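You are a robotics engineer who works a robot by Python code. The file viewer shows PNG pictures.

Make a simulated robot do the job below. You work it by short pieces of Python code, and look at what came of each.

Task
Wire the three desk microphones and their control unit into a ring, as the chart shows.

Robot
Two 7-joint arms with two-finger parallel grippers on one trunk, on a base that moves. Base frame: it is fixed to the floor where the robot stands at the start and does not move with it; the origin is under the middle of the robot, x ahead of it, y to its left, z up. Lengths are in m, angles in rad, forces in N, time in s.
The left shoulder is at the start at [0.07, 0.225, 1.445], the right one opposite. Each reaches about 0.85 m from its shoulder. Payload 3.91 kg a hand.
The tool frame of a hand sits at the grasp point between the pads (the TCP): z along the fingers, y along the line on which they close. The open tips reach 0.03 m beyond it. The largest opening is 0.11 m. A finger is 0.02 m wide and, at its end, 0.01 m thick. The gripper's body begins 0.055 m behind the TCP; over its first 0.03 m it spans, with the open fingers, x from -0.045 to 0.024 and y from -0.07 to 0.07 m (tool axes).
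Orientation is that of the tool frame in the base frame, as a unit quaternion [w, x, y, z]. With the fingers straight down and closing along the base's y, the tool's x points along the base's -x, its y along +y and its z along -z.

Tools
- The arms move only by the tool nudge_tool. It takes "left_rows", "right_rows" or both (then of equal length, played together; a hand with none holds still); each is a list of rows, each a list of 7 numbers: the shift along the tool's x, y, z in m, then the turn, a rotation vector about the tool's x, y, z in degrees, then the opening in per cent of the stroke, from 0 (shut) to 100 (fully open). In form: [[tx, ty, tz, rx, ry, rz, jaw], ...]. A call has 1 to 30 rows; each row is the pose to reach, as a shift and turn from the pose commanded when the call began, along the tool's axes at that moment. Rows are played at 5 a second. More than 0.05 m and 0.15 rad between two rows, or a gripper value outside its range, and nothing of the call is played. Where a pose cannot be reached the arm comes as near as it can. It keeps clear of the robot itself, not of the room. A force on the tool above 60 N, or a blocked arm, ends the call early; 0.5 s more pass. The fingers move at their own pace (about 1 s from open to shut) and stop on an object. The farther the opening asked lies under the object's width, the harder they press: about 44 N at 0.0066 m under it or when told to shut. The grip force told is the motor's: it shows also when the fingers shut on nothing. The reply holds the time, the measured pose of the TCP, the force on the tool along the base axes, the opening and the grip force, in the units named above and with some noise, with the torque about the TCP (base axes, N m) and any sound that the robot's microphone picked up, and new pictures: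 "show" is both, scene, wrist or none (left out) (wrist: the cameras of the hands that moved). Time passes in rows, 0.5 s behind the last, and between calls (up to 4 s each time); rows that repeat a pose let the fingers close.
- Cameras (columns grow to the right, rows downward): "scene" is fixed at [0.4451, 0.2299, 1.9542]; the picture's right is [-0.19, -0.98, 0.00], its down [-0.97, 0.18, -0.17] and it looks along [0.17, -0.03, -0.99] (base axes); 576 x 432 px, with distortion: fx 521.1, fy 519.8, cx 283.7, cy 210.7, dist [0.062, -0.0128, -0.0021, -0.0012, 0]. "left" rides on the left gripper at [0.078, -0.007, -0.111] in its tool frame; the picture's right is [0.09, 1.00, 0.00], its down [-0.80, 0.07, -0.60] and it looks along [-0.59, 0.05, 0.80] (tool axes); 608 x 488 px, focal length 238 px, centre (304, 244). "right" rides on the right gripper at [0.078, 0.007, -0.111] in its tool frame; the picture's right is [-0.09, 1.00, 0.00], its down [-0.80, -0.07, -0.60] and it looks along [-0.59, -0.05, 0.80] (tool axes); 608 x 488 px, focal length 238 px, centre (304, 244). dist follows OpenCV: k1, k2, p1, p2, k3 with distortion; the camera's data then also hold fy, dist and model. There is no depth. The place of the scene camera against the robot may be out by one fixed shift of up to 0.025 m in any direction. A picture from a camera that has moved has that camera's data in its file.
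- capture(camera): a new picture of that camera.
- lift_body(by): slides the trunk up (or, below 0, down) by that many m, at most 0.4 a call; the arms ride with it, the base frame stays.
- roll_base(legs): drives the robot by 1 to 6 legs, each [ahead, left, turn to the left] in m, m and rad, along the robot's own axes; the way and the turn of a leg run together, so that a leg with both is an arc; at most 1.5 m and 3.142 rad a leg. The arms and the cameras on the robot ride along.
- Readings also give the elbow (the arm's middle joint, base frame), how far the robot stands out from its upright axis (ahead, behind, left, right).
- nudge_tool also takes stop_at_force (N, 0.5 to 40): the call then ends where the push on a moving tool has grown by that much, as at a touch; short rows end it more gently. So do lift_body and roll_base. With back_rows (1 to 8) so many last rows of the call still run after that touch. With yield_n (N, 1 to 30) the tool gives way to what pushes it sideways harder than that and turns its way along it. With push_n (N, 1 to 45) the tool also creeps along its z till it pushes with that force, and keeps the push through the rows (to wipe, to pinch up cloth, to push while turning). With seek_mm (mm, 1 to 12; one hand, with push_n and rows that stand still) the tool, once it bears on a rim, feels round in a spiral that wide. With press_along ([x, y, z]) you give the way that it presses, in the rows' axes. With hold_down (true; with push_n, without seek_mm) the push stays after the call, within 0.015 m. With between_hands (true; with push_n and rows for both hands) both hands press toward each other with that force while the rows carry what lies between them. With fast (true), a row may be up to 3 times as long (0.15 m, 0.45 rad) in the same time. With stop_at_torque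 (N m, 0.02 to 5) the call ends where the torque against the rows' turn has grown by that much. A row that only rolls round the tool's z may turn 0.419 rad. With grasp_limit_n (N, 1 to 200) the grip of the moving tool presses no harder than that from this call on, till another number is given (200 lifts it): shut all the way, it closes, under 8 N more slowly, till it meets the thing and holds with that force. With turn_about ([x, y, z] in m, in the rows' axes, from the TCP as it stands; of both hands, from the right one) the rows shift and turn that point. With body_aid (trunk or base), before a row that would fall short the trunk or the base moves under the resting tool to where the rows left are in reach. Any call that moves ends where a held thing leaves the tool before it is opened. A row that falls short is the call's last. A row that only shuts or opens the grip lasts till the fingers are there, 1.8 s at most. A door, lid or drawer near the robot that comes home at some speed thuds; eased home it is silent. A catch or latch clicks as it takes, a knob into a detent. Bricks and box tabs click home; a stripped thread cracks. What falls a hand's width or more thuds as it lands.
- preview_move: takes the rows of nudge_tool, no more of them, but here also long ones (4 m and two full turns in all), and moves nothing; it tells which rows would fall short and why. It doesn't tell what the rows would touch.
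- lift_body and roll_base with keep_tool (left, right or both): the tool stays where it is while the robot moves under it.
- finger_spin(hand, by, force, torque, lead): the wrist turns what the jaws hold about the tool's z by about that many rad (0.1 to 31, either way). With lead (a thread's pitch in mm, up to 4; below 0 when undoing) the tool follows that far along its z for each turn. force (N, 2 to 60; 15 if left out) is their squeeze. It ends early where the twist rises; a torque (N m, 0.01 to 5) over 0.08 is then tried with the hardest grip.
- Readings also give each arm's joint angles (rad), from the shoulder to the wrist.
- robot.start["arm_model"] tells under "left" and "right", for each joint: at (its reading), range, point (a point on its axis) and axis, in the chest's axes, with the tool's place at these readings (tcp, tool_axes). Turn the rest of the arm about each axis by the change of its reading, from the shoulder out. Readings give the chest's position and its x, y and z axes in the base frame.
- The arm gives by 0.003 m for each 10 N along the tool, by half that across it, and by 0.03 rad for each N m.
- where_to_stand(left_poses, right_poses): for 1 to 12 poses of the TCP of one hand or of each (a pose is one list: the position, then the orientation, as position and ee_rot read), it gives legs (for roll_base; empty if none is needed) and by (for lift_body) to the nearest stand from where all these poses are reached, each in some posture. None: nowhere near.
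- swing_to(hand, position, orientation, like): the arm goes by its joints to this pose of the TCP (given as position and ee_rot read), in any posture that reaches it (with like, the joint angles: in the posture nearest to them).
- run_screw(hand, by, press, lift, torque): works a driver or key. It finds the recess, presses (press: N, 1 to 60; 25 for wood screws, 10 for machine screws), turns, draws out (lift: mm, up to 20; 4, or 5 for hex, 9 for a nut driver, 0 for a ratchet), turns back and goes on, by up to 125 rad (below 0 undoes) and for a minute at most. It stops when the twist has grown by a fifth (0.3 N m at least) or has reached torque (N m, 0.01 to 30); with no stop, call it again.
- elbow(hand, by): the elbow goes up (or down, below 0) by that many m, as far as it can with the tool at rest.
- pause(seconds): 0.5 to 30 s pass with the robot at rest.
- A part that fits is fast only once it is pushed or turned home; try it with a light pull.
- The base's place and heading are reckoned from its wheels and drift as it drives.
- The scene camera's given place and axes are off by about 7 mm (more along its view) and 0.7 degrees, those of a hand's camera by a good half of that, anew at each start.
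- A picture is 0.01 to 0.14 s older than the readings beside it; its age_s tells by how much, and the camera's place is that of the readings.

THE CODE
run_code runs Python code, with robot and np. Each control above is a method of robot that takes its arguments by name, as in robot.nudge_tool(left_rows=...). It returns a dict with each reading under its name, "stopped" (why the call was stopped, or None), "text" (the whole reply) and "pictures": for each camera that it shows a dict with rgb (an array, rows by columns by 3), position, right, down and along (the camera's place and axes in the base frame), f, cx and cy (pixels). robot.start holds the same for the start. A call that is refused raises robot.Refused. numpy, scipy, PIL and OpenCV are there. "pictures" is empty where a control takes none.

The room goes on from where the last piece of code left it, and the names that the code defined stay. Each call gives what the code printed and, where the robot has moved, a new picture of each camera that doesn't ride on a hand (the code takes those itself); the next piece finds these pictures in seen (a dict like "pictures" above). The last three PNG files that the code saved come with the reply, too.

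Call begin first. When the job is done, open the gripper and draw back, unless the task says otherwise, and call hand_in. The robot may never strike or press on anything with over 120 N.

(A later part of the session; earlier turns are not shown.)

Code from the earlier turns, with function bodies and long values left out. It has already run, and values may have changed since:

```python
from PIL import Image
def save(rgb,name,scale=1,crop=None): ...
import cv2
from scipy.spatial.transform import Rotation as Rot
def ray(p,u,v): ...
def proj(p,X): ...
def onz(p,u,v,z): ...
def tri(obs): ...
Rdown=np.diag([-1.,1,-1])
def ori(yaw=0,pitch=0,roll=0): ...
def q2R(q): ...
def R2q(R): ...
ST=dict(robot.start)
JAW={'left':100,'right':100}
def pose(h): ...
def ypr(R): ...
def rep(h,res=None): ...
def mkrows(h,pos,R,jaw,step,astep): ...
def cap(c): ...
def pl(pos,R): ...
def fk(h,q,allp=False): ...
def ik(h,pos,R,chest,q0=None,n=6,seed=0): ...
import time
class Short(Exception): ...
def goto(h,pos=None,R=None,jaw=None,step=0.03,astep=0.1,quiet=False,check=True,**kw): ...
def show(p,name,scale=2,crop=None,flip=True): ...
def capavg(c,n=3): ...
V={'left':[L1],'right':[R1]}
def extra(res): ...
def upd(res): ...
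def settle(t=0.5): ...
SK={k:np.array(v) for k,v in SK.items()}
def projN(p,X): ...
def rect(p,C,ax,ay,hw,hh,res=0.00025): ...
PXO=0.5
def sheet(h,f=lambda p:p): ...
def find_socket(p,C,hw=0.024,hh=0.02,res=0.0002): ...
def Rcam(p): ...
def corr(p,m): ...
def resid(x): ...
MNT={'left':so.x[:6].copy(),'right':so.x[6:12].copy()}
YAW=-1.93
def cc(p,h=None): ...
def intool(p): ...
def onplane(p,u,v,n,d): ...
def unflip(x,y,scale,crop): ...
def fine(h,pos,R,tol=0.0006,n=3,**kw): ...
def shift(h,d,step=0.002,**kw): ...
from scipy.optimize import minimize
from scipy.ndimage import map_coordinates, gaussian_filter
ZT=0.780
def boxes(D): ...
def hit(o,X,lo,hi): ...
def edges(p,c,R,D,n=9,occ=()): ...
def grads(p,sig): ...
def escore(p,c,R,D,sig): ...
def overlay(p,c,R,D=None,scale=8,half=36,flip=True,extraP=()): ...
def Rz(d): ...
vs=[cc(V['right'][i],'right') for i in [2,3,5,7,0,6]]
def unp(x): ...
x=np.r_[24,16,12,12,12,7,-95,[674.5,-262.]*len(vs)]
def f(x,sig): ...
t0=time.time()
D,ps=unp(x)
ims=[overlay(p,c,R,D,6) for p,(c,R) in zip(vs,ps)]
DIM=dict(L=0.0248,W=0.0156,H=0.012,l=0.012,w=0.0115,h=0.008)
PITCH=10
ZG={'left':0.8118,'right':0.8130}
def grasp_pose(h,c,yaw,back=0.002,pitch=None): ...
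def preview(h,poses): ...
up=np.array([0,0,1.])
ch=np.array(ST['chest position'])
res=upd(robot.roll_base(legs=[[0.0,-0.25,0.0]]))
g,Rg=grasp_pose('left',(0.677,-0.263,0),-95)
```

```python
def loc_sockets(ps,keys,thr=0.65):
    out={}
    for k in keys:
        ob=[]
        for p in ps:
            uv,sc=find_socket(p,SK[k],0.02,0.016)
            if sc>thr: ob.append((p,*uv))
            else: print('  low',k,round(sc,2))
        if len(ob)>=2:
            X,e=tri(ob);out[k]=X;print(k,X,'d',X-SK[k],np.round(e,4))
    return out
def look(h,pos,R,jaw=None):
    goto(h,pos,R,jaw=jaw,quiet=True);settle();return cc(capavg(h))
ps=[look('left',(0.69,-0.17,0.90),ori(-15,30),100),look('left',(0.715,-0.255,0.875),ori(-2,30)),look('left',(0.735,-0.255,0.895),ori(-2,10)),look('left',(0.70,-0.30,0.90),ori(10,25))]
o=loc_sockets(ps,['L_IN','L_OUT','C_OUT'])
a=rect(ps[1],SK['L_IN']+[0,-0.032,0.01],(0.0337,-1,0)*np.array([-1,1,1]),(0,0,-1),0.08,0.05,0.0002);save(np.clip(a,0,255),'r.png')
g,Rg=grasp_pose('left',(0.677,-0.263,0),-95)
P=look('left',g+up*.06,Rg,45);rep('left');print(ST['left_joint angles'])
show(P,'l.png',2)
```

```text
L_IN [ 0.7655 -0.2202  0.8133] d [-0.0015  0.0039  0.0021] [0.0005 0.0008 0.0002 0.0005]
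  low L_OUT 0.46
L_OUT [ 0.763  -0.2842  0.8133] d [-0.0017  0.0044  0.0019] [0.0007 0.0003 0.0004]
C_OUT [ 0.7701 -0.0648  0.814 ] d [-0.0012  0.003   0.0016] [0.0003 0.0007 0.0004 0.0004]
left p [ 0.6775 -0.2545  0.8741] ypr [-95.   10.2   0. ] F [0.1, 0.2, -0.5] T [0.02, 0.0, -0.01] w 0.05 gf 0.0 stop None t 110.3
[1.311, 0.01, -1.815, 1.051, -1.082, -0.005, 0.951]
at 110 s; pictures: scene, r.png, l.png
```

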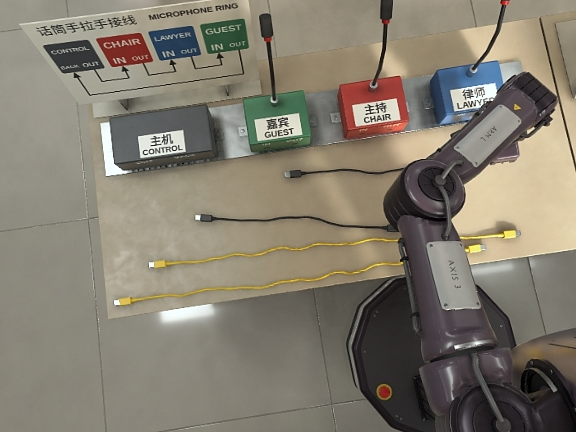

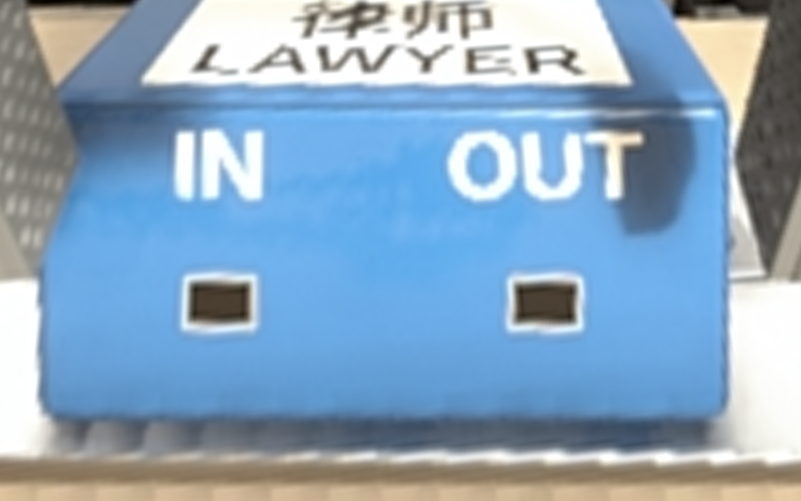

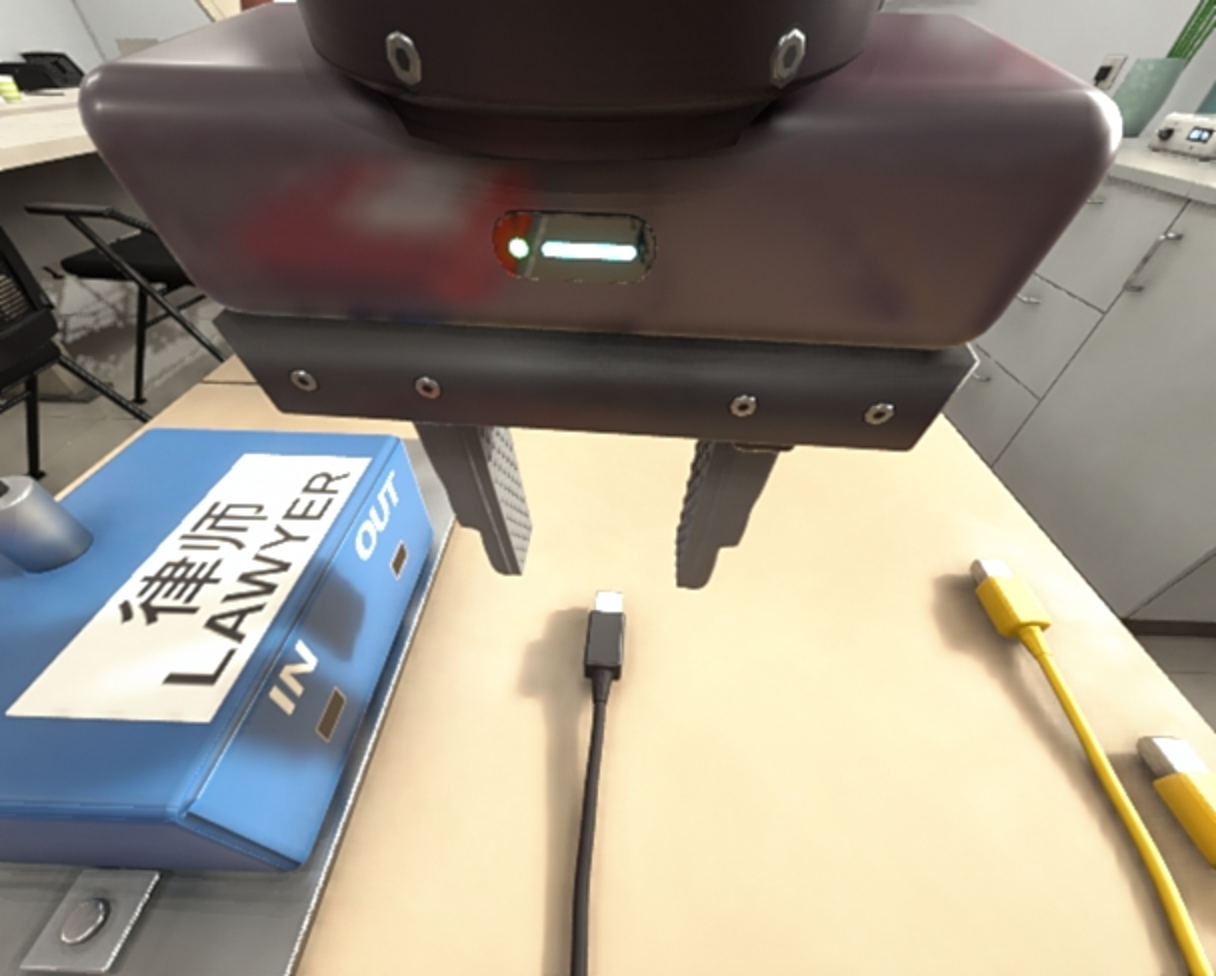

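```python
SK.update(o)
def fit_plug(p,c0,yaw0,rng=0.008,z=None,yr=12):
    z=ZT+DIM['H']/2 if z is None else z
    F=lambda y,sig:-escore(p,np.array([y[0]/1000,y[1]/1000,z]),Rz(y[2]),DIM,sig)
    gs=[(c0[0]*1000+a,c0[1]*1000+b,yaw0+d) for a in np.arange(-rng*1000,rng*1000+.1,1.5) for b in np.arange(-rng*1000,rng*1000+.1,1.5) for d in np.arange(-yr,yr+.1,6)]
    sc=[F(y,1.2) for y in gs];best=None
    for i in np.argsort(sc)[:4]:
        y=np.array(gs[i])
        o_=minimize(F,y,args=(0.7,),method='Nelder-Mead',options=dict(initial_simplex=y+np.vstack([np.zeros(3),np.diag([.7,.7,3])]),xatol=.03,fatol=1e-5))
        if best is None or o_.fun<best.fun: best=o_
    y=best.x;c=np.array([y[0]/1000,y[1]/1000,z]);print('plug',c,round(y[2],1),round(-best.fun,3))
    return c,float(y[2])
c,yw=fit_plug(P,(0.676,-0.259),-95);im1=overlay(P,c,Rz(yw))
g,Rg=grasp_pose('left',c,yw)
P=look('left',g+up*.02,Rg,35);rep('left')
c,yw=fit_plug(P,c,yw,0.003,yr=6);save(np.hstack([im1,overlay(P,c,Rz(yw))]),'l.png')
```

```text
plug [ 0.676  -0.2601  0.786 ] -95.1 0.176
left p [ 0.6781 -0.2526  0.8299] ypr [-95.   10.   -0.1] F [0.5, 0.4, 0.2] T [0.01, 0.01, 0.01] w 0.039 gf 0.0 stop None t 111.8
plug [ 0.6761 -0.2597  0.786 ] -94.9 0.189
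at 112 s; pictures: scene, l.png
```

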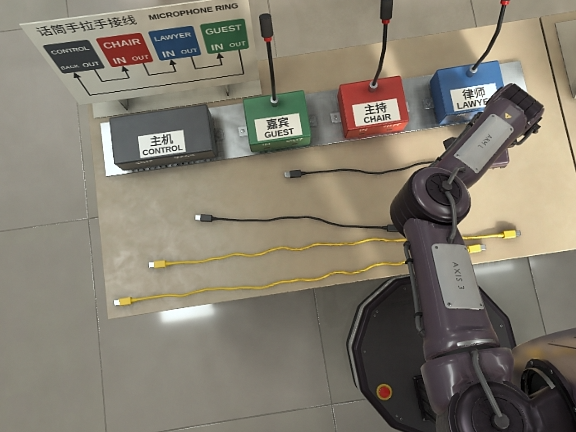

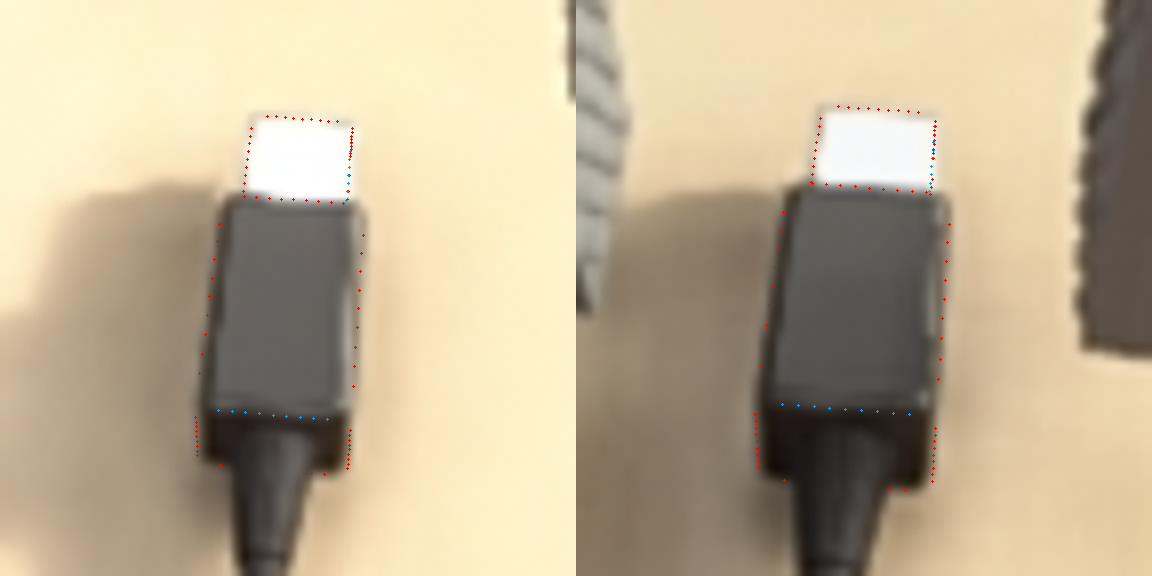

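```python
def grip(h,jaw,n=6,**kw):
    JAW[h]=jaw
    res=upd(robot.nudge_tool(**{h+'_rows':[[0,0,0,0,0,0,jaw]]*n},**kw));rep(h);ex=extra(res)
    if ex: print('  >>',ex)
def descend(h,g,Rg):
    fine(h,g+up*.006,Rg,tol=0.0008)
    goto(h,g,Rg,step=0.002,stop_at_force=4,check=False)
g,Rg=grasp_pose('left',c,yw);print(g)
descend('left',g,Rg)
Pa=cc(capavg('left'))
c,yw=fit_plug(Pa,c,yw,0.002,yr=0)
grip('left',0)
Pb=cc(capavg('left'))
GR=pose('left')
save(np.hstack([overlay(Pa,c,Rz(yw),half=45,scale=6),overlay(Pb,c,Rz(yw),half=45,scale=6)]),'l.png')
```

```text
[ 0.6767 -0.2526  0.8118]
left p [ 0.6776 -0.2533  0.8164] ypr [-95.   10.    0.4] F [-0.2, 0.9, 0.1] T [0.03, 0.02, -0.01] w 0.039 gf 0.1 stop None t 114.2
left p [ 0.6768 -0.2525  0.8133] ypr [-95.1   9.9  -0.4] F [0.0, 0.1, 0.4] T [0.0, -0.01, 0.04] w 0.039 gf 0.1 stop None t 115.2
plug [ 0.6748 -0.2606  0.786 ] -95.4 0.172
left p [ 0.6769 -0.2525  0.8133] ypr [-95.    9.9   0.1] F [-0.2, 0.3, 0.6] T [-0.01, 0.02, 0.0] w 0.0145 gf 43.9 stop None t 117.2
  >> ['left_mean force: [-0.06, 0.06, 0.22]', 'right_mean force: [-0.02, -0.21, -0.04]']
at 117 s; pictures: scene, l.png
```

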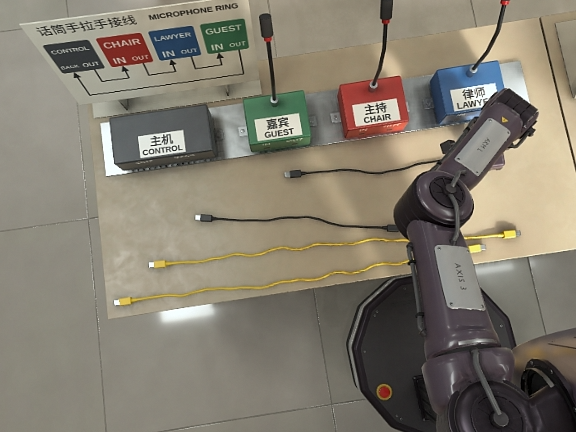

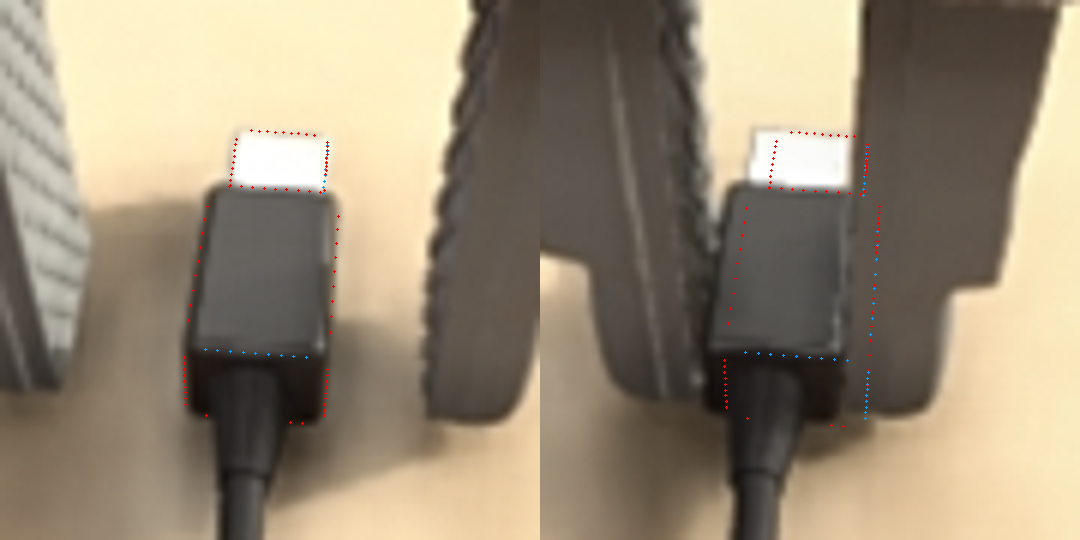

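```python
def inhand(p,c,yw):
    P_,R_=p['tcp'];return R_.T@(c-P_),R_.T@Rz(yw)
def held(p,ih): 
    P_,R_=p['tcp'];return P_+R_@ih[0],R_@ih[1]
# the grip centres the plug: keep its place along the tool's x, z; y from the picture
c2,yw2=fit_plug(Pb,c+Rz(yw)[:,1]*0.0025,yw,0.0015,yr=0)
IH=inhand(Pb,c2,yw2);print(IH[0],ypr(IH[1].T@np.eye(3)))
im0=overlay(Pb,c2,Rz(yw2),half=45,scale=6)
p0,R0_=pose('left')
goto('left',p0+up*.03,R0_,step=0.006)
goto('left',(0.70,-0.235,0.85),ori(-45,10),step=0.01,astep=0.08)
goto('left',(0.715,-0.22,0.842),ori(YAW,10),step=0.01,astep=0.08)
settle();Pc=cc(capavg('left'))
save(np.hstack([im0,overlay(Pc,*held(Pc,IH),half=45,scale=6,extraP=[SK['L_IN']])]),'l.png');show(Pc,'l2.png')
```

```text
plug [ 0.6771 -0.2612  0.786 ] -95.6 0.148
[-0.0038  0.0009  0.0284] [0.6189 9.9069 0.104 ]
left p [ 0.6765 -0.2508  0.8414] ypr [-95.    9.9   0.1] F [-0.2, -0.3, 0.2] T [0.01, 0.01, 0.0] w 0.0145 gf 43.9 stop None t 118.8
left p [ 0.7001 -0.2343  0.8502] ypr [-44.7   9.7   0. ] F [-0.2, 0.1, -0.1] T [0.02, -0.04, -0.03] w 0.0145 gf 44.1 stop None t 121.5
left p [ 0.7157 -0.2217  0.8428] ypr [-2.2 10.1  0.1] F [0.4, -0.7, -0.5] T [0.03, 0.03, -0.03] w 0.0145 gf 44.5 stop None t 124.0
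at 125 s; pictures: scene, l.png, l2.png
```

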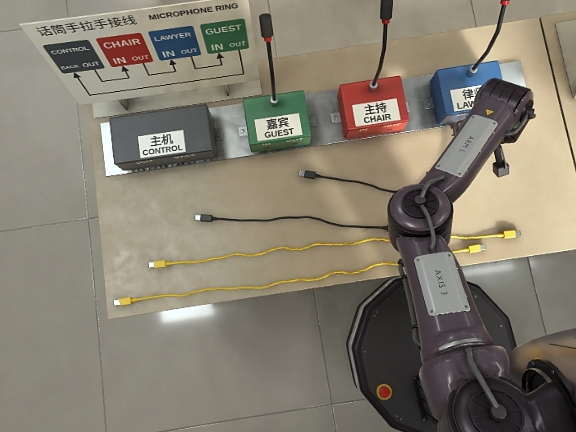

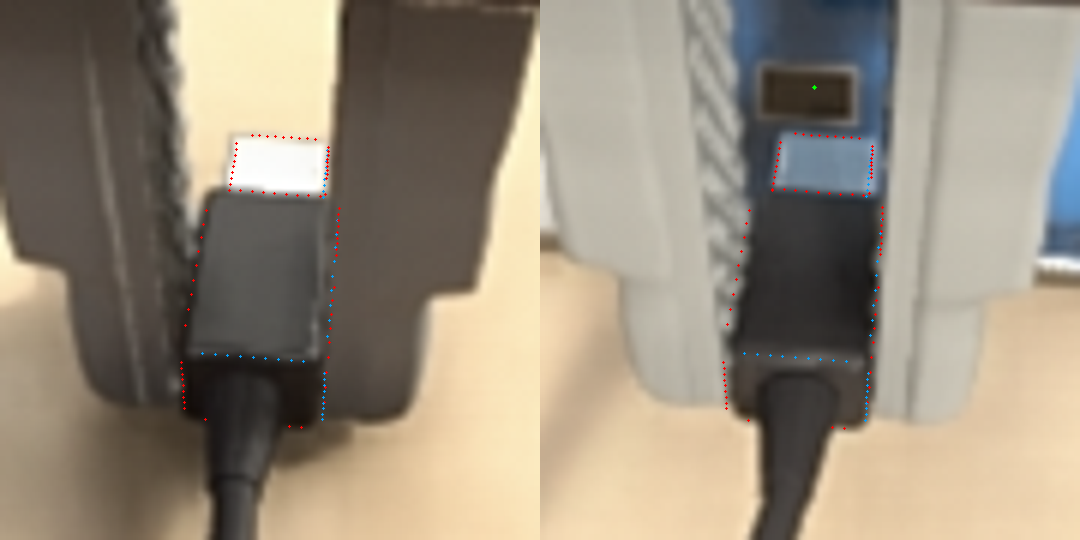

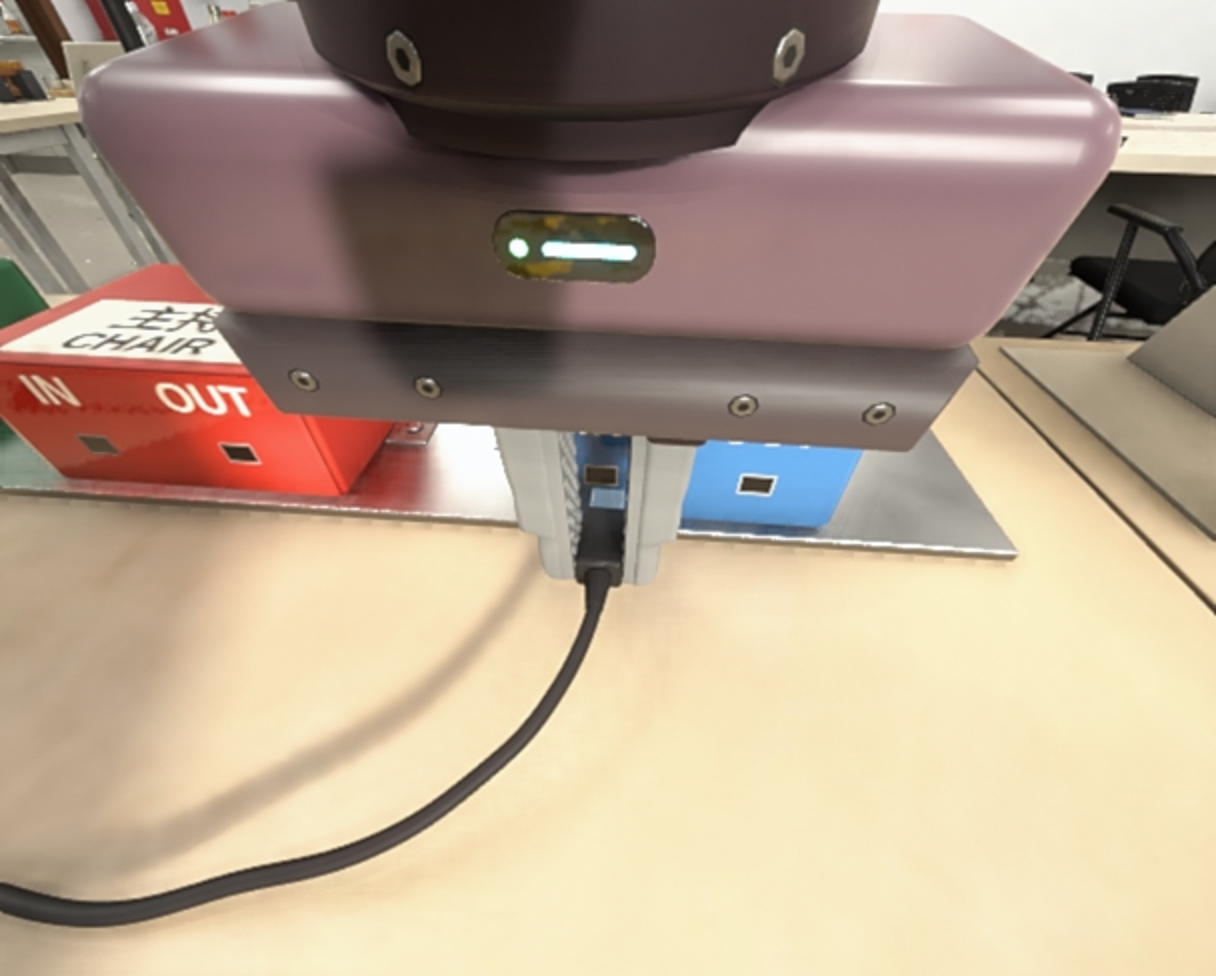

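```python
nrm=Rz(YAW)[:,0];lat=Rz(YAW)[:,1]
TIP=DIM['L']/2+0.013
def mkIH(ih,y=None,pitch=None):
    c_=ih[0].copy()
    if y is not None: c_[1]=y
    Rr=ih[1];pt_=np.degrees(np.arctan2(Rr[2,0],-Rr[0,0])) if pitch is None else pitch
    return c_,ori(0,pt_).T
def tool_for(ih,S,gap):
    R=Rz(YAW)@ih[1].T
    c_=S-nrm*(gap+TIP)
    return c_-R@ih[0],R
def tipnow(h,ih):
    P_,R_=pose(h);return P_+R_@(ih[0]+ih[1][:,0]*TIP)
def rel(h,ih,S):
    d=tipnow(h,ih)-S;return np.array([d@nrm,d@lat,d[2]])*1000
def sock_in(p,S,hw=0.013,hh=0.011):
    uv,sc=find_socket(p,S,hw,hh);X=onplane(p,*uv,nrm,S@nrm);print('socket',X,'d',(X-S)*1000,round(sc,2));return X
def rim(S): return [S+lat*a*0.0068+up*b*0.0047 for a in(-1,0,1) for b in(-1,0,1)]
IH=mkIH(IH,y=0.0005);print(IH)
S=sock_in(Pc,SK['L_IN'])
fine('left',*tool_for(IH,S,0.008));settle()
Pd=cc(capavg('left'));S2=sock_in(Pd,S);print(rel('left',IH,S2))
save(np.hstack([overlay(Pc,*held(Pc,IH),half=40,scale=7,extraP=rim(S)),overlay(Pd,*held(Pd,IH),half=40,scale=7,extraP=rim(S2))]),'l.png')
```

```text
(array([-0.0038,  0.0005,  0.0284]), array([[-0.9851,  0.    , -0.172 ],
       [ 0.    ,  1.    ,  0.    ],
       [ 0.172 ,  0.    , -0.9851]]))
socket [ 0.7655 -0.219   0.8115] d [ 0.0404  1.2002 -1.8585] 0.76
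left p [ 0.7232 -0.2205  0.8386] ypr [-1.8 10.   0.2] F [0.5, -0.2, 0.2] T [-0.03, 0.01, -0.02] w 0.0145 gf 43.8 stop None t 126.1
socket [ 0.7655 -0.2194  0.8117] d [-0.0137 -0.4052  0.2052] 0.72
[-8.306  -1.9553 -0.1122]
at 127 s; pictures: scene, l.png
```

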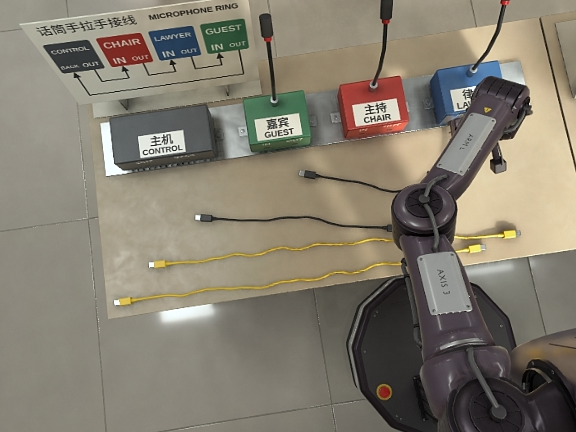

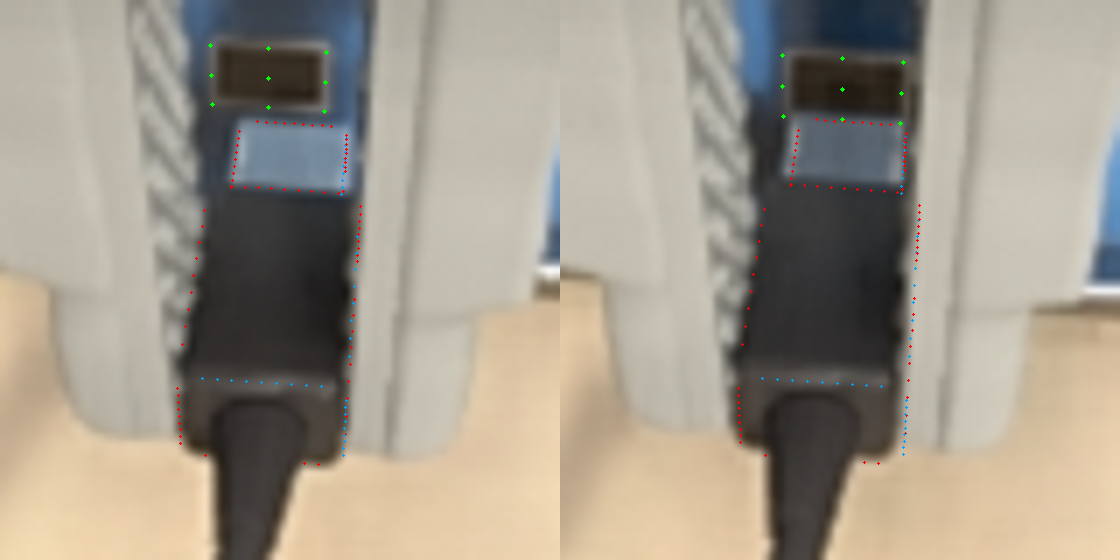

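```python
CAMT={}
for h in V:
    ts=[intool(p) for p in V[h][1:]]
    q=dict(ts[0]);q['position']=np.mean([t['position'] for t in ts],0)
    Rm=Rot.from_matrix([Rcam(t) for t in ts]).mean().as_matrix();q['right'],q['down'],q['along']=Rm.T
    print(h,np.std([t['position'] for t in ts],0))
    q=corr(q,MNT[h]);CAMT[h]=(q['position'],Rcam(q))
def view(h,n=3):
    p=capavg(h,n);Rc=Rcam(p);p=cc(p)
    # tool pose that belongs to this camera pose
    Rc=Rot.from_matrix(Rcam(p)).as_matrix();Rt=Rc@CAMT[h][1].T
    p['tcp']=(p['position']-Rt@CAMT[h][0],Rt);return p
def look(h,pos,R,jaw=None):
    goto(h,pos,R,jaw=jaw,quiet=True);settle();return view(h)
S=S2+up*0.0006-lat*0.0003
for i in range(3):
    settle();print(pose('left')[0],view('left',1)['tcp'][0],rel('left',IH,S))
for i in range(4):
    e=rel('left',IH,S)
    shift('left',-(lat*e[1]+up*e[2])/1000*0.7);print(rel('left',IH,S));settle();print('   ',rel('left',IH,S))
```

```text
left [0.0008 0.0013 0.0007]
right [0.001  0.0007 0.0014]
[ 0.723  -0.2206  0.8387] [ 0.7236 -0.219   0.8384] [-8.4059 -1.6587 -0.8122]
[ 0.723  -0.2207  0.8387] [ 0.7235 -0.219   0.8384] [-8.4026 -1.7586 -0.8122]
[ 0.723  -0.2207  0.8387] [ 0.7236 -0.2191  0.8384] [-8.4026 -1.7586 -0.8122]
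left p [ 0.7256 -0.2173  0.8385] ypr [-1.8 10.   0.2] F [0.1, 0.2, -0.4] T [-0.01, -0.02, -0.02] w 0.0145 gf 43.9 stop None t 128.6
[-5.9185  1.727  -1.0122]
    [-5.8186  1.7304 -0.9122]
left p [ 0.7244 -0.2182  0.8397] ypr [-1.8 10.   0.2] F [0.9, 0.2, 0.1] T [-0.03, 0.02, -0.01] w 0.0145 gf 44.4 stop None t 129.8
[-7.0876  0.7871  0.1878]
    [-6.9775  0.4906  0.2878]
left p [ 0.7249 -0.2183  0.8396] ypr [-1.8 10.   0.2] F [-0.7, -0.4, 0.1] T [0.02, -0.04, 0.0] w 0.0145 gf 43.8 stop None t 130.7
[-6.5845  0.704   0.0878]
    [-6.425   1.91    1.9878]
left p [ 0.725  -0.2205  0.839 ] ypr [-1.8 10.   0.2] F [-1.2, 0.2, 0.2] T [0.05, -0.04, -0.05] w 0.0145 gf 43.6 stop None t 131.9
[-6.4104 -1.4914 -0.5122]
    [-6.8271 -1.0052 -0.7122]
at 132 s; pictures: scene
```

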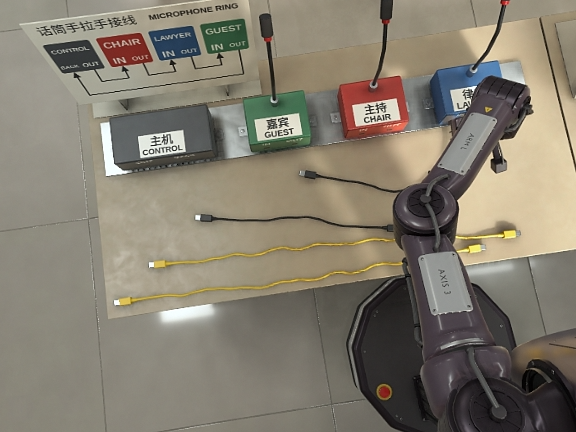

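```python
for i in range(8):
    settle(0.7);p=view('left',1);uv,sc=find_socket(p,SK['L_OUT']-up*0.001,0.013,0.011)
    print(pose('left')[0],p['tcp'][0],np.round(ypr(p['tcp'][1]),2),np.round(uv,2),round(sc,2),ST['chest position'])
```

```text
[ 0.7246 -0.2201  0.8389] [ 0.7247 -0.2207  0.8386] [-1.81  9.96  0.18] [223.81 241.68] 0.97 [0.1818, -0.1935, 1.3179]
[ 0.7246 -0.2201  0.8389] [ 0.7247 -0.2208  0.8386] [-1.81  9.96  0.18] [223.81 241.69] 0.97 [0.1818, -0.1935, 1.3179]
[ 0.7246 -0.2201  0.8389] [ 0.7247 -0.2207  0.8386] [-1.81  9.96  0.18] [223.81 241.68] 0.97 [0.1818, -0.1935, 1.3179]
[ 0.7246 -0.2201  0.8389] [ 0.7247 -0.2207  0.8386] [-1.81  9.96  0.18] [223.81 241.68] 0.97 [0.1818, -0.1935, 1.3179]
[ 0.7246 -0.2201  0.8389] [ 0.7247 -0.2207  0.8386] [-1.81  9.96  0.18] [223.81 241.68] 0.97 [0.1818, -0.1935, 1.3179]
[ 0.7246 -0.2201  0.8389] [ 0.7247 -0.2207  0.8386] [-1.81  9.96  0.18] [223.81 241.68] 0.97 [0.1818, -0.1935, 1.3179]
[ 0.7246 -0.2201  0.8389] [ 0.7247 -0.2207  0.8386] [-1.81  9.96  0.18] [223.81 241.68] 0.97 [0.1818, -0.1935, 1.3179]
[ 0.7246 -0.2201  0.8389] [ 0.7247 -0.2207  0.8386] [-1.81  9.96  0.18] [223.81 241.68] 0.97 [0.1818, -0.1935, 1.3179]
at 138 s; pictures: scene
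```

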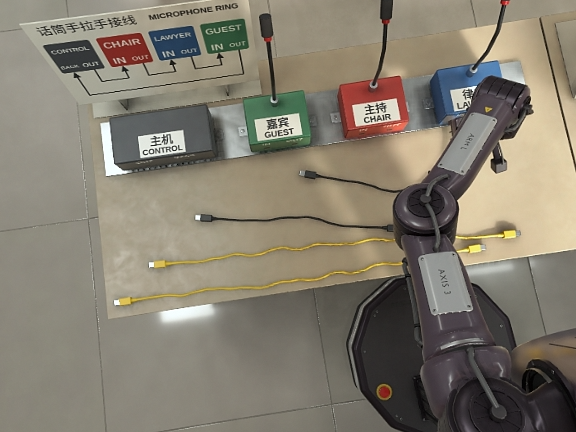

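```python
def shq(h,d):
    Rc=pose(h)[1];t=Rc.T@np.array(d,float)
    return upd(robot.nudge_tool(**{h+'_rows':[[*map(float,t),0,0,0,JAW[h]]]}))
def meas():
    p=view('left',2);uv,sc=find_socket(p,SK['L_OUT']-up*0.001,0.013,0.011,0.0001 if False else 0.0002);X=onplane(p,*uv,nrm,SK['L_OUT']@nrm)
    return pose('left')[0],p['tcp'][0],p['tcp'][0]-X
m0=meas();cum=np.zeros(3)
for d in [(0,1,0),(0,1,0),(0,-1,0),(0,0,1),(0,0,1),(0,0,-1),(0,-0.5,0),(0,0.5,0)]:
    d=np.array(d)/1000;cum+=d;shq('left',d);settle();m=meas()
    print(np.round(cum*1000,1),'tcp',np.round((m[0]-m0[0])*1000,1),'cam',np.round((m[1]-m0[1])*1000,1),'pic',np.round((m[2]-m0[2])*1000,1))
```

```text
[0. 1. 0.] tcp [-0.5 -0.2 -1. ] cam [0.  1.2 0.2] pic [ 0.   1.2 -0.4]
[0. 2. 0.] tcp [ 0.  -0.1 -1. ] cam [0.5 1.3 0.2] pic [ 0.5  1.3 -0.4]
[0. 1. 0.] tcp [ 0.  -0.1 -1. ] cam [0.5 1.4 0.1] pic [ 0.5  1.4 -0.5]
[0. 1. 1.] tcp [2.  0.7 0.7] cam [2.3 0.7 1.5] pic [ 2.3  0.1 -0.5]
[0. 1. 2.] tcp [1.4 0.8 2.3] cam [1.5 0.9 1.6] pic [1.5 0.5 0.4]
[0. 1. 1.] tcp [-0.6 -0.3  0.1] cam [ 0.8 -0.6  1.5] pic [ 0.8 -0.   0.5]
[0.  0.5 1. ] tcp [-0.6 -0.3  0.1] cam [ 0.9 -0.5  1.5] pic [0.9 0.1 0.5]
[0. 1. 1.] tcp [-1.   0.1  0. ] cam [ 0.4 -0.2  1.4] pic [0.4 0.4 0.4]
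at 145 s; pictures: scene
```

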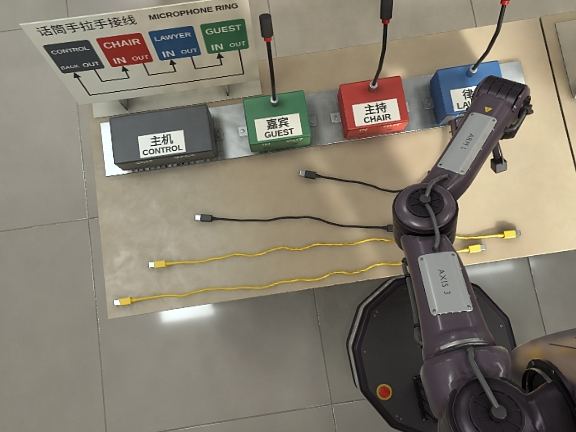

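```python
NB={'L_IN':('L_OUT',0.064),'L_OUT':('L_IN',-0.064),'C_IN':('C_OUT',0.064),'C_OUT':('C_IN',-0.064),'G_IN':('G_OUT',0.064),'G_OUT':('G_IN',-0.064),'K_OUT':('K_BACK',0.090),'K_BACK':('K_OUT',-0.090)}
def measure(h,ih,key,usenb=True,xface=None):
    p=view(h);P_,R_=p['tcp']
    # shift the face plane by half the disagreement of the two pose readings
    dx=0.5*((P_-pose(h)[0])@nrm)
    k,off=NB[key] if usenb else (key,0)
    C=SK[k]+nrm*dx
    uv,sc=find_socket(p,C,0.014,0.012);S=onplane(p,*uv,nrm,C@nrm)+lat*off
    tip=P_+R_@(ih[0]+ih[1][:,0]*TIP);d=tip-S;e=np.array([d@nrm,d@lat,d[2]])*1000
    print('  rel mm (gap,left,up)',np.round(e,1),'score',round(sc,2),'S',S,'plug ypr',np.round(ypr(R_@ih[1]@Rdown),1))
    return e,p,S,sc
def align(h,ih,key,gap=0.004,n=5,tol=0.5,usenb=True):
    for i in range(n):
        e,p,S,sc=measure(h,ih,key,usenb)
        if sc<0.6: raise Short('socket not seen')
        if abs(e[1])<tol and abs(e[2])<tol*1.4 and abs(e[0]+gap*1000)<1.5: break
        if i==n-1: break
        d=-(lat*e[1]+up*e[2])/1000*0.8
        if abs(e[0]+gap*1000)>1.5: d=d-nrm*(e[0]/1000+gap)
        shq(h,d);settle()
    return e,p,S
IH=(np.array([-0.0038,0.0005,0.0284]),IH[1])
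e,p,S=align('left',IH,'L_IN')
save(overlay(p,*held(p,IH),half=40,scale=12,extraP=rim(S)),'l.png')
```

```text
rel mm (gap,left,up) [-6.7 -0.7 -0.3] score 0.97 S [ 0.7658 -0.221   0.813 ] plug ypr [-2.   0.1  0.2]
  rel mm (gap,left,up) [-3.1 -0.2 -1.3] score 0.96 S [ 0.7654 -0.22    0.8131] plug ypr [-1.9  0.2  0.2]
  rel mm (gap,left,up) [-2.9  0.1  0. ] score 0.97 S [ 0.7657 -0.2198  0.8137] plug ypr [-1.9  0.1  0.3]
at 147 s; pictures: scene, l.png
```

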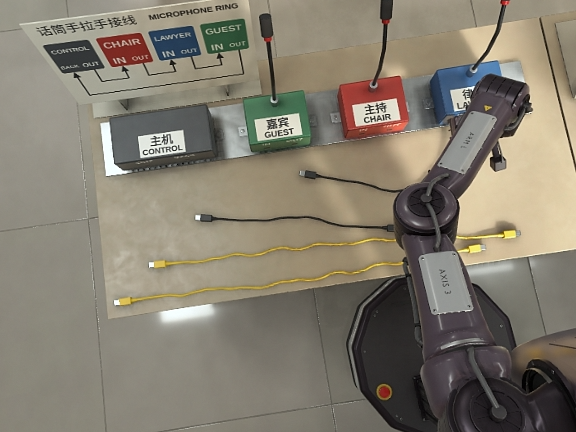

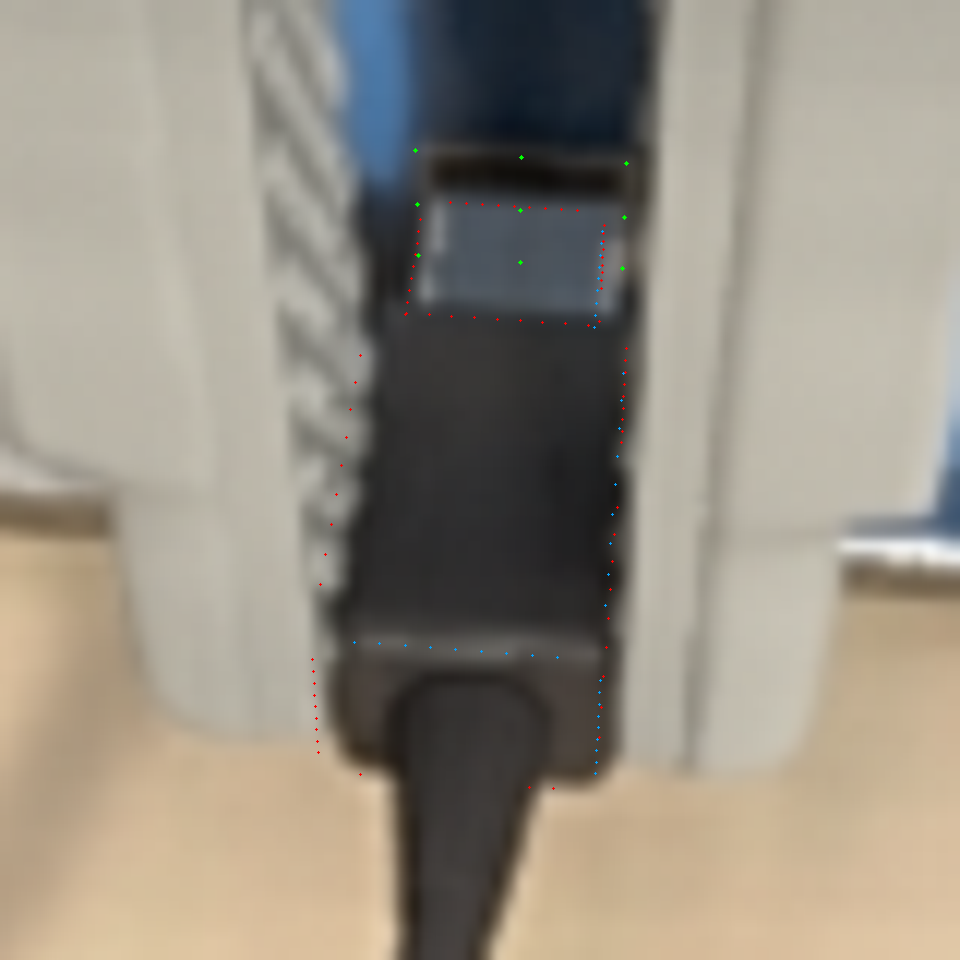

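```python
IH=(np.array([-0.0041,-0.0003,0.0283]),IH[1])
shift('left',nrm*0.012+lat*0.0003,step=0.001,stop_at_force=6)
settle();print(ST['left_mean force'] if 'left_mean force' in ST else '')
e,p,S,sc=measure('left',IH,'L_IN')
save(overlay(p,*held(p,IH),half=40,scale=12,extraP=rim(S)),'l.png')
```

```text
left p [ 0.7374 -0.2195  0.8393] ypr [-2.2  9.4  0.2] F [2.6, -1.4, -3.0] T [-0.03, 0.08, -0.06] w 0.0145 gf 43.6 stop stopped in row 13 (left hand): the force on the tool changed by as much as was asked; the commanded pose now lies on the row's line, as far along as the tool got t 150.3
  >> ["stopped in row 13 (left hand): the force on the tool changed by as much as was asked; the commanded pose now lies on the row's line, as far along as the tool got"]
[1.41, -1.35, -4.48]
  rel mm (gap,left,up) [ 6.5  0.2 -1.2] score 0.97 S [ 0.7652 -0.2196  0.8129] plug ypr [-2.2 -0.4  0.2]
at 151 s; pictures: scene, l.png
```

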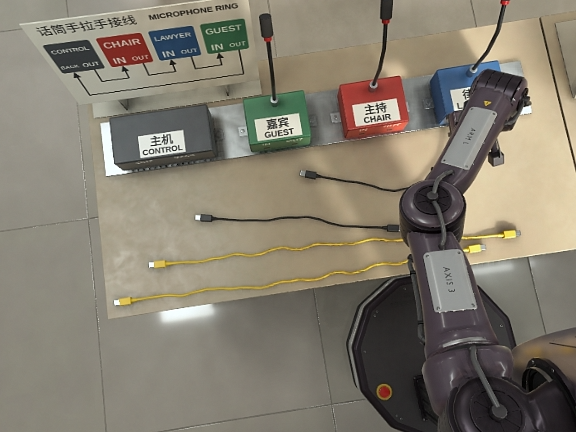

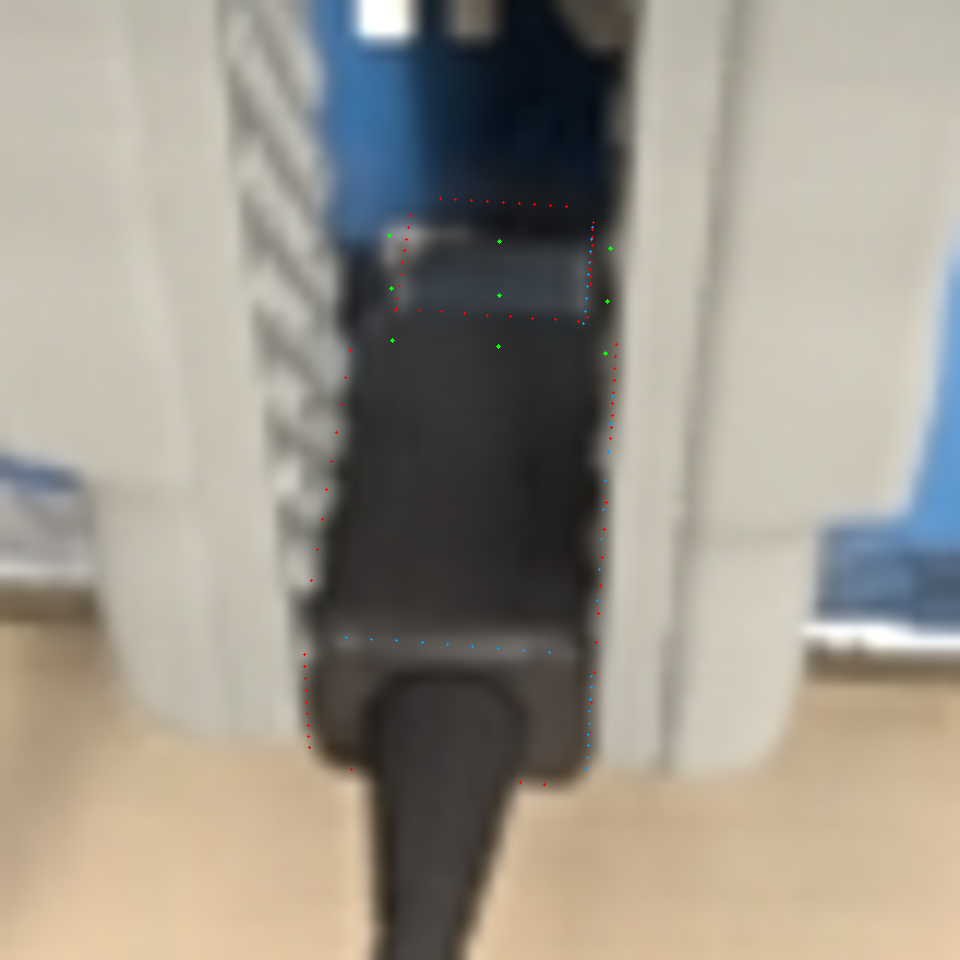

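```python
def mf(h,t=0.6):
    settle(t);f_=np.array(ST[h+'_mean force']);print('  meanF (n,lat,up)',np.round([f_@nrm,f_@lat,f_[2]],1),[x for x in extra(ST) if 'mean force' not in x]);return f_
shq('left',-up*0.001-lat*0.0002);mf('left')
shift('left',nrm*0.011,step=0.001,stop_at_force=22);mf('left')
e,p,S,sc=measure('left',IH,'L_IN')
save(overlay(p,*held(p,IH),half=40,scale=12,extraP=rim(S)),'l.png')
```

```text
meanF (n,lat,up) [ 1.5 -0.8 -3.1] []
left p [ 0.7432 -0.2197  0.8393] ypr [-1.9  8.8  0.1] F [-9.8, 1.3, -1.6] T [0.02, 0.29, 0.04] w 0.0145 gf 44.2 stop None t 154.7
  meanF (n,lat,up) [-9.3  0.7 -1.9] []
  rel mm (gap,left,up) [12.3 -0.2 -1.7] score 0.97 S [ 0.7655 -0.2196  0.8136] plug ypr [-1.8 -1.1  0.2]
at 155 s; pictures: scene, l.png
```

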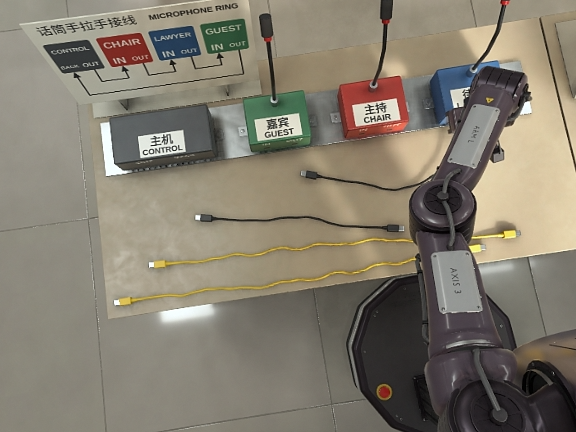

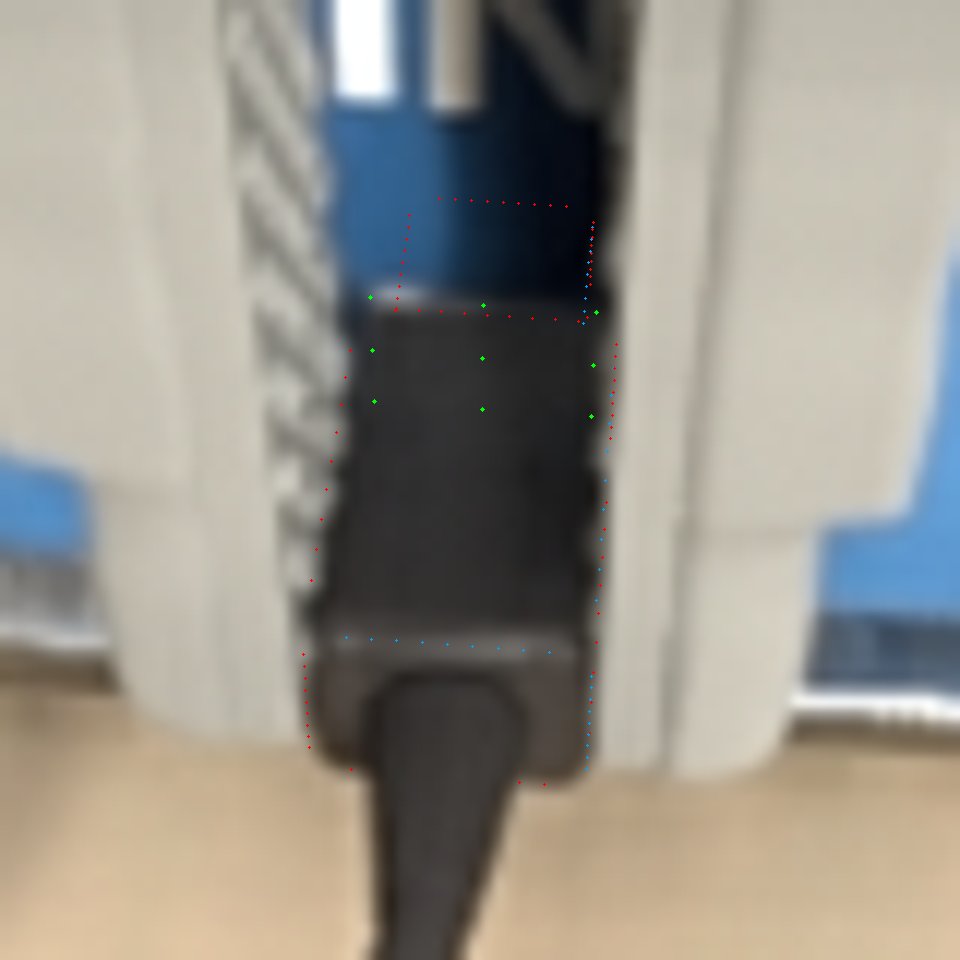

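```python
for i in range(3):
    shift('left',nrm*0.002,step=0.001,stop_at_force=12);f_=mf('left');e,p,S,sc=measure('left',IH,'L_IN')
    if f_@nrm<-18: break
save(overlay(p,*held(p,IH),half=40,scale=12,extraP=rim(S)),'l.png')
```

```text
left p [ 0.7447 -0.2192  0.8392] ypr [-1.9  8.8  0.1] F [-9.8, 1.0, -1.4] T [0.06, 0.29, 0.02] w 0.0145 gf 43.7 stop None t 156.1
  >> ['heard: snap']
  meanF (n,lat,up) [-10.4   0.8  -1.9] []
  rel mm (gap,left,up) [14.1 -0.2 -1.6] score 0.97 S [ 0.7659 -0.2194  0.8137] plug ypr [-1.9 -1.   0.1]
left p [ 0.7448 -0.2192  0.8393] ypr [-1.9  8.6  0.1] F [-13.6, 1.9, -1.2] T [0.05, 0.35, 0.03] w 0.0145 gf 44.0 stop None t 157.4
  meanF (n,lat,up) [-14.9   1.2  -0.7] []
  rel mm (gap,left,up) [14.  -0.1 -1.4] score 0.97 S [ 0.7657 -0.2202  0.8131] plug ypr [-2.1 -1.3  0.2]
left p [ 0.745  -0.2193  0.8394] ypr [-2.   8.3  0.3] F [-18.7, 2.6, -0.3] T [0.06, 0.41, 0.05] w 0.0145 gf 44.3 stop None t 158.6
  meanF (n,lat,up) [-18.4   2.5   0. ] []
  rel mm (gap,left,up) [13.6  0.1 -0.9] score 0.97 S [ 0.7653 -0.2212  0.8126] plug ypr [-2.  -1.6  0.2]
at 159 s; pictures: scene, l.png
```

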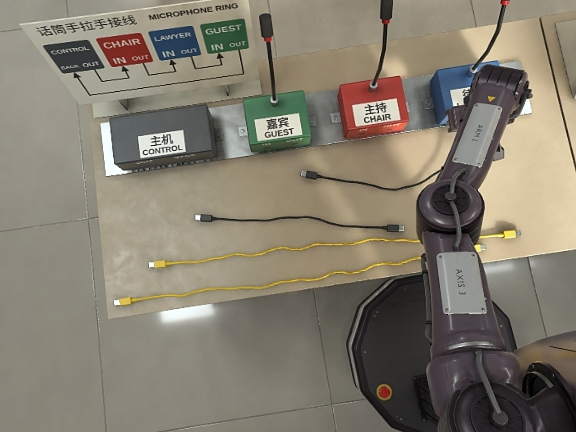

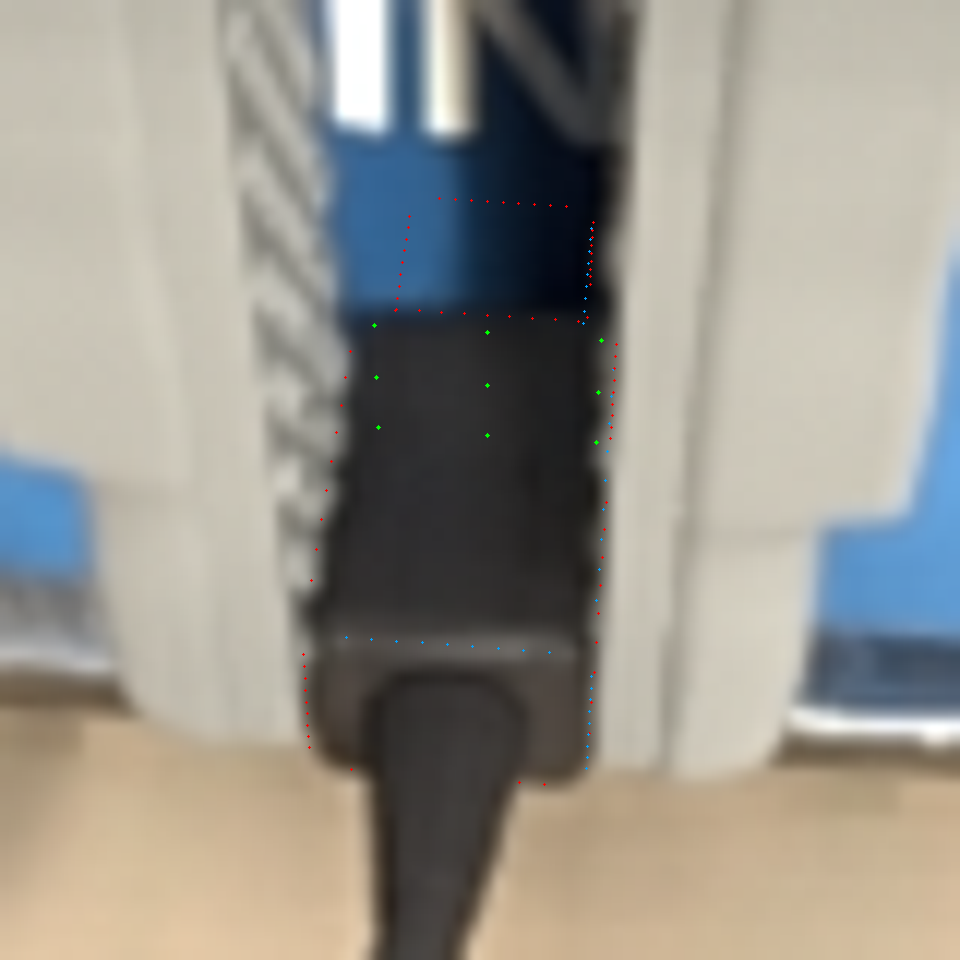

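```python
def unload(h,target=0.0,n=5):
    for i in range(n):
        f_=mf(h);fn=f_@nrm
        if abs(fn-target)<1.0: break
        d=nrm*np.clip((fn-target)/3.0/1000,-0.004,0.004)
        shq(h,d)
    return f_
unload('left',2.5,6);e,p,S,sc=measure('left',IH,'L_IN')
unload('left',0.0,2)
grip('left',30)
p0,R0_=pose('left');goto('left',p0+up*0.05-nrm*0.005,R0_,step=0.008)
p=look('left',(0.70,-0.17,0.90),ori(-35,20),60);show(p,'l.png')
```

```text
meanF (n,lat,up) [-18.6   3.4  -0.2] []
  meanF (n,lat,up) [-10.4   1.4  -1.8] []
  meanF (n,lat,up) [-0.3 -0.2 -3.7] []
  meanF (n,lat,up) [ 0.6 -0.8 -3.3] []
  meanF (n,lat,up) [ 3.1 -0.2 -3.4] []
  rel mm (gap,left,up) [14.7 -0.4 -2. ] score 0.97 S [ 0.7663 -0.2196  0.8137] plug ypr [-1.7 -0.2  0.2]
  meanF (n,lat,up) [ 2.6  0.1 -3. ] []
  meanF (n,lat,up) [ 1.2  1.3 -2.4] []
left p [ 0.7456 -0.2189  0.8402] ypr [-1.7  9.5  0.1] F [0.5, -0.5, -0.7] T [0.0, 0.0, 0.01] w 0.0328 gf 0.1 stop None t 167.7
  >> ['left_mean force: [0.1, 0.3, -0.83]', 'right_mean force: [0.11, -0.05, -0.3]']
left p [ 0.7416 -0.2197  0.8905] ypr [-1.7  9.6  0.1] F [0.0, 0.5, 0.2] T [0.03, 0.04, 0.01] w 0.0328 gf 0.1 stop None t 169.6
at 172 s; pictures: scene, l.png
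```

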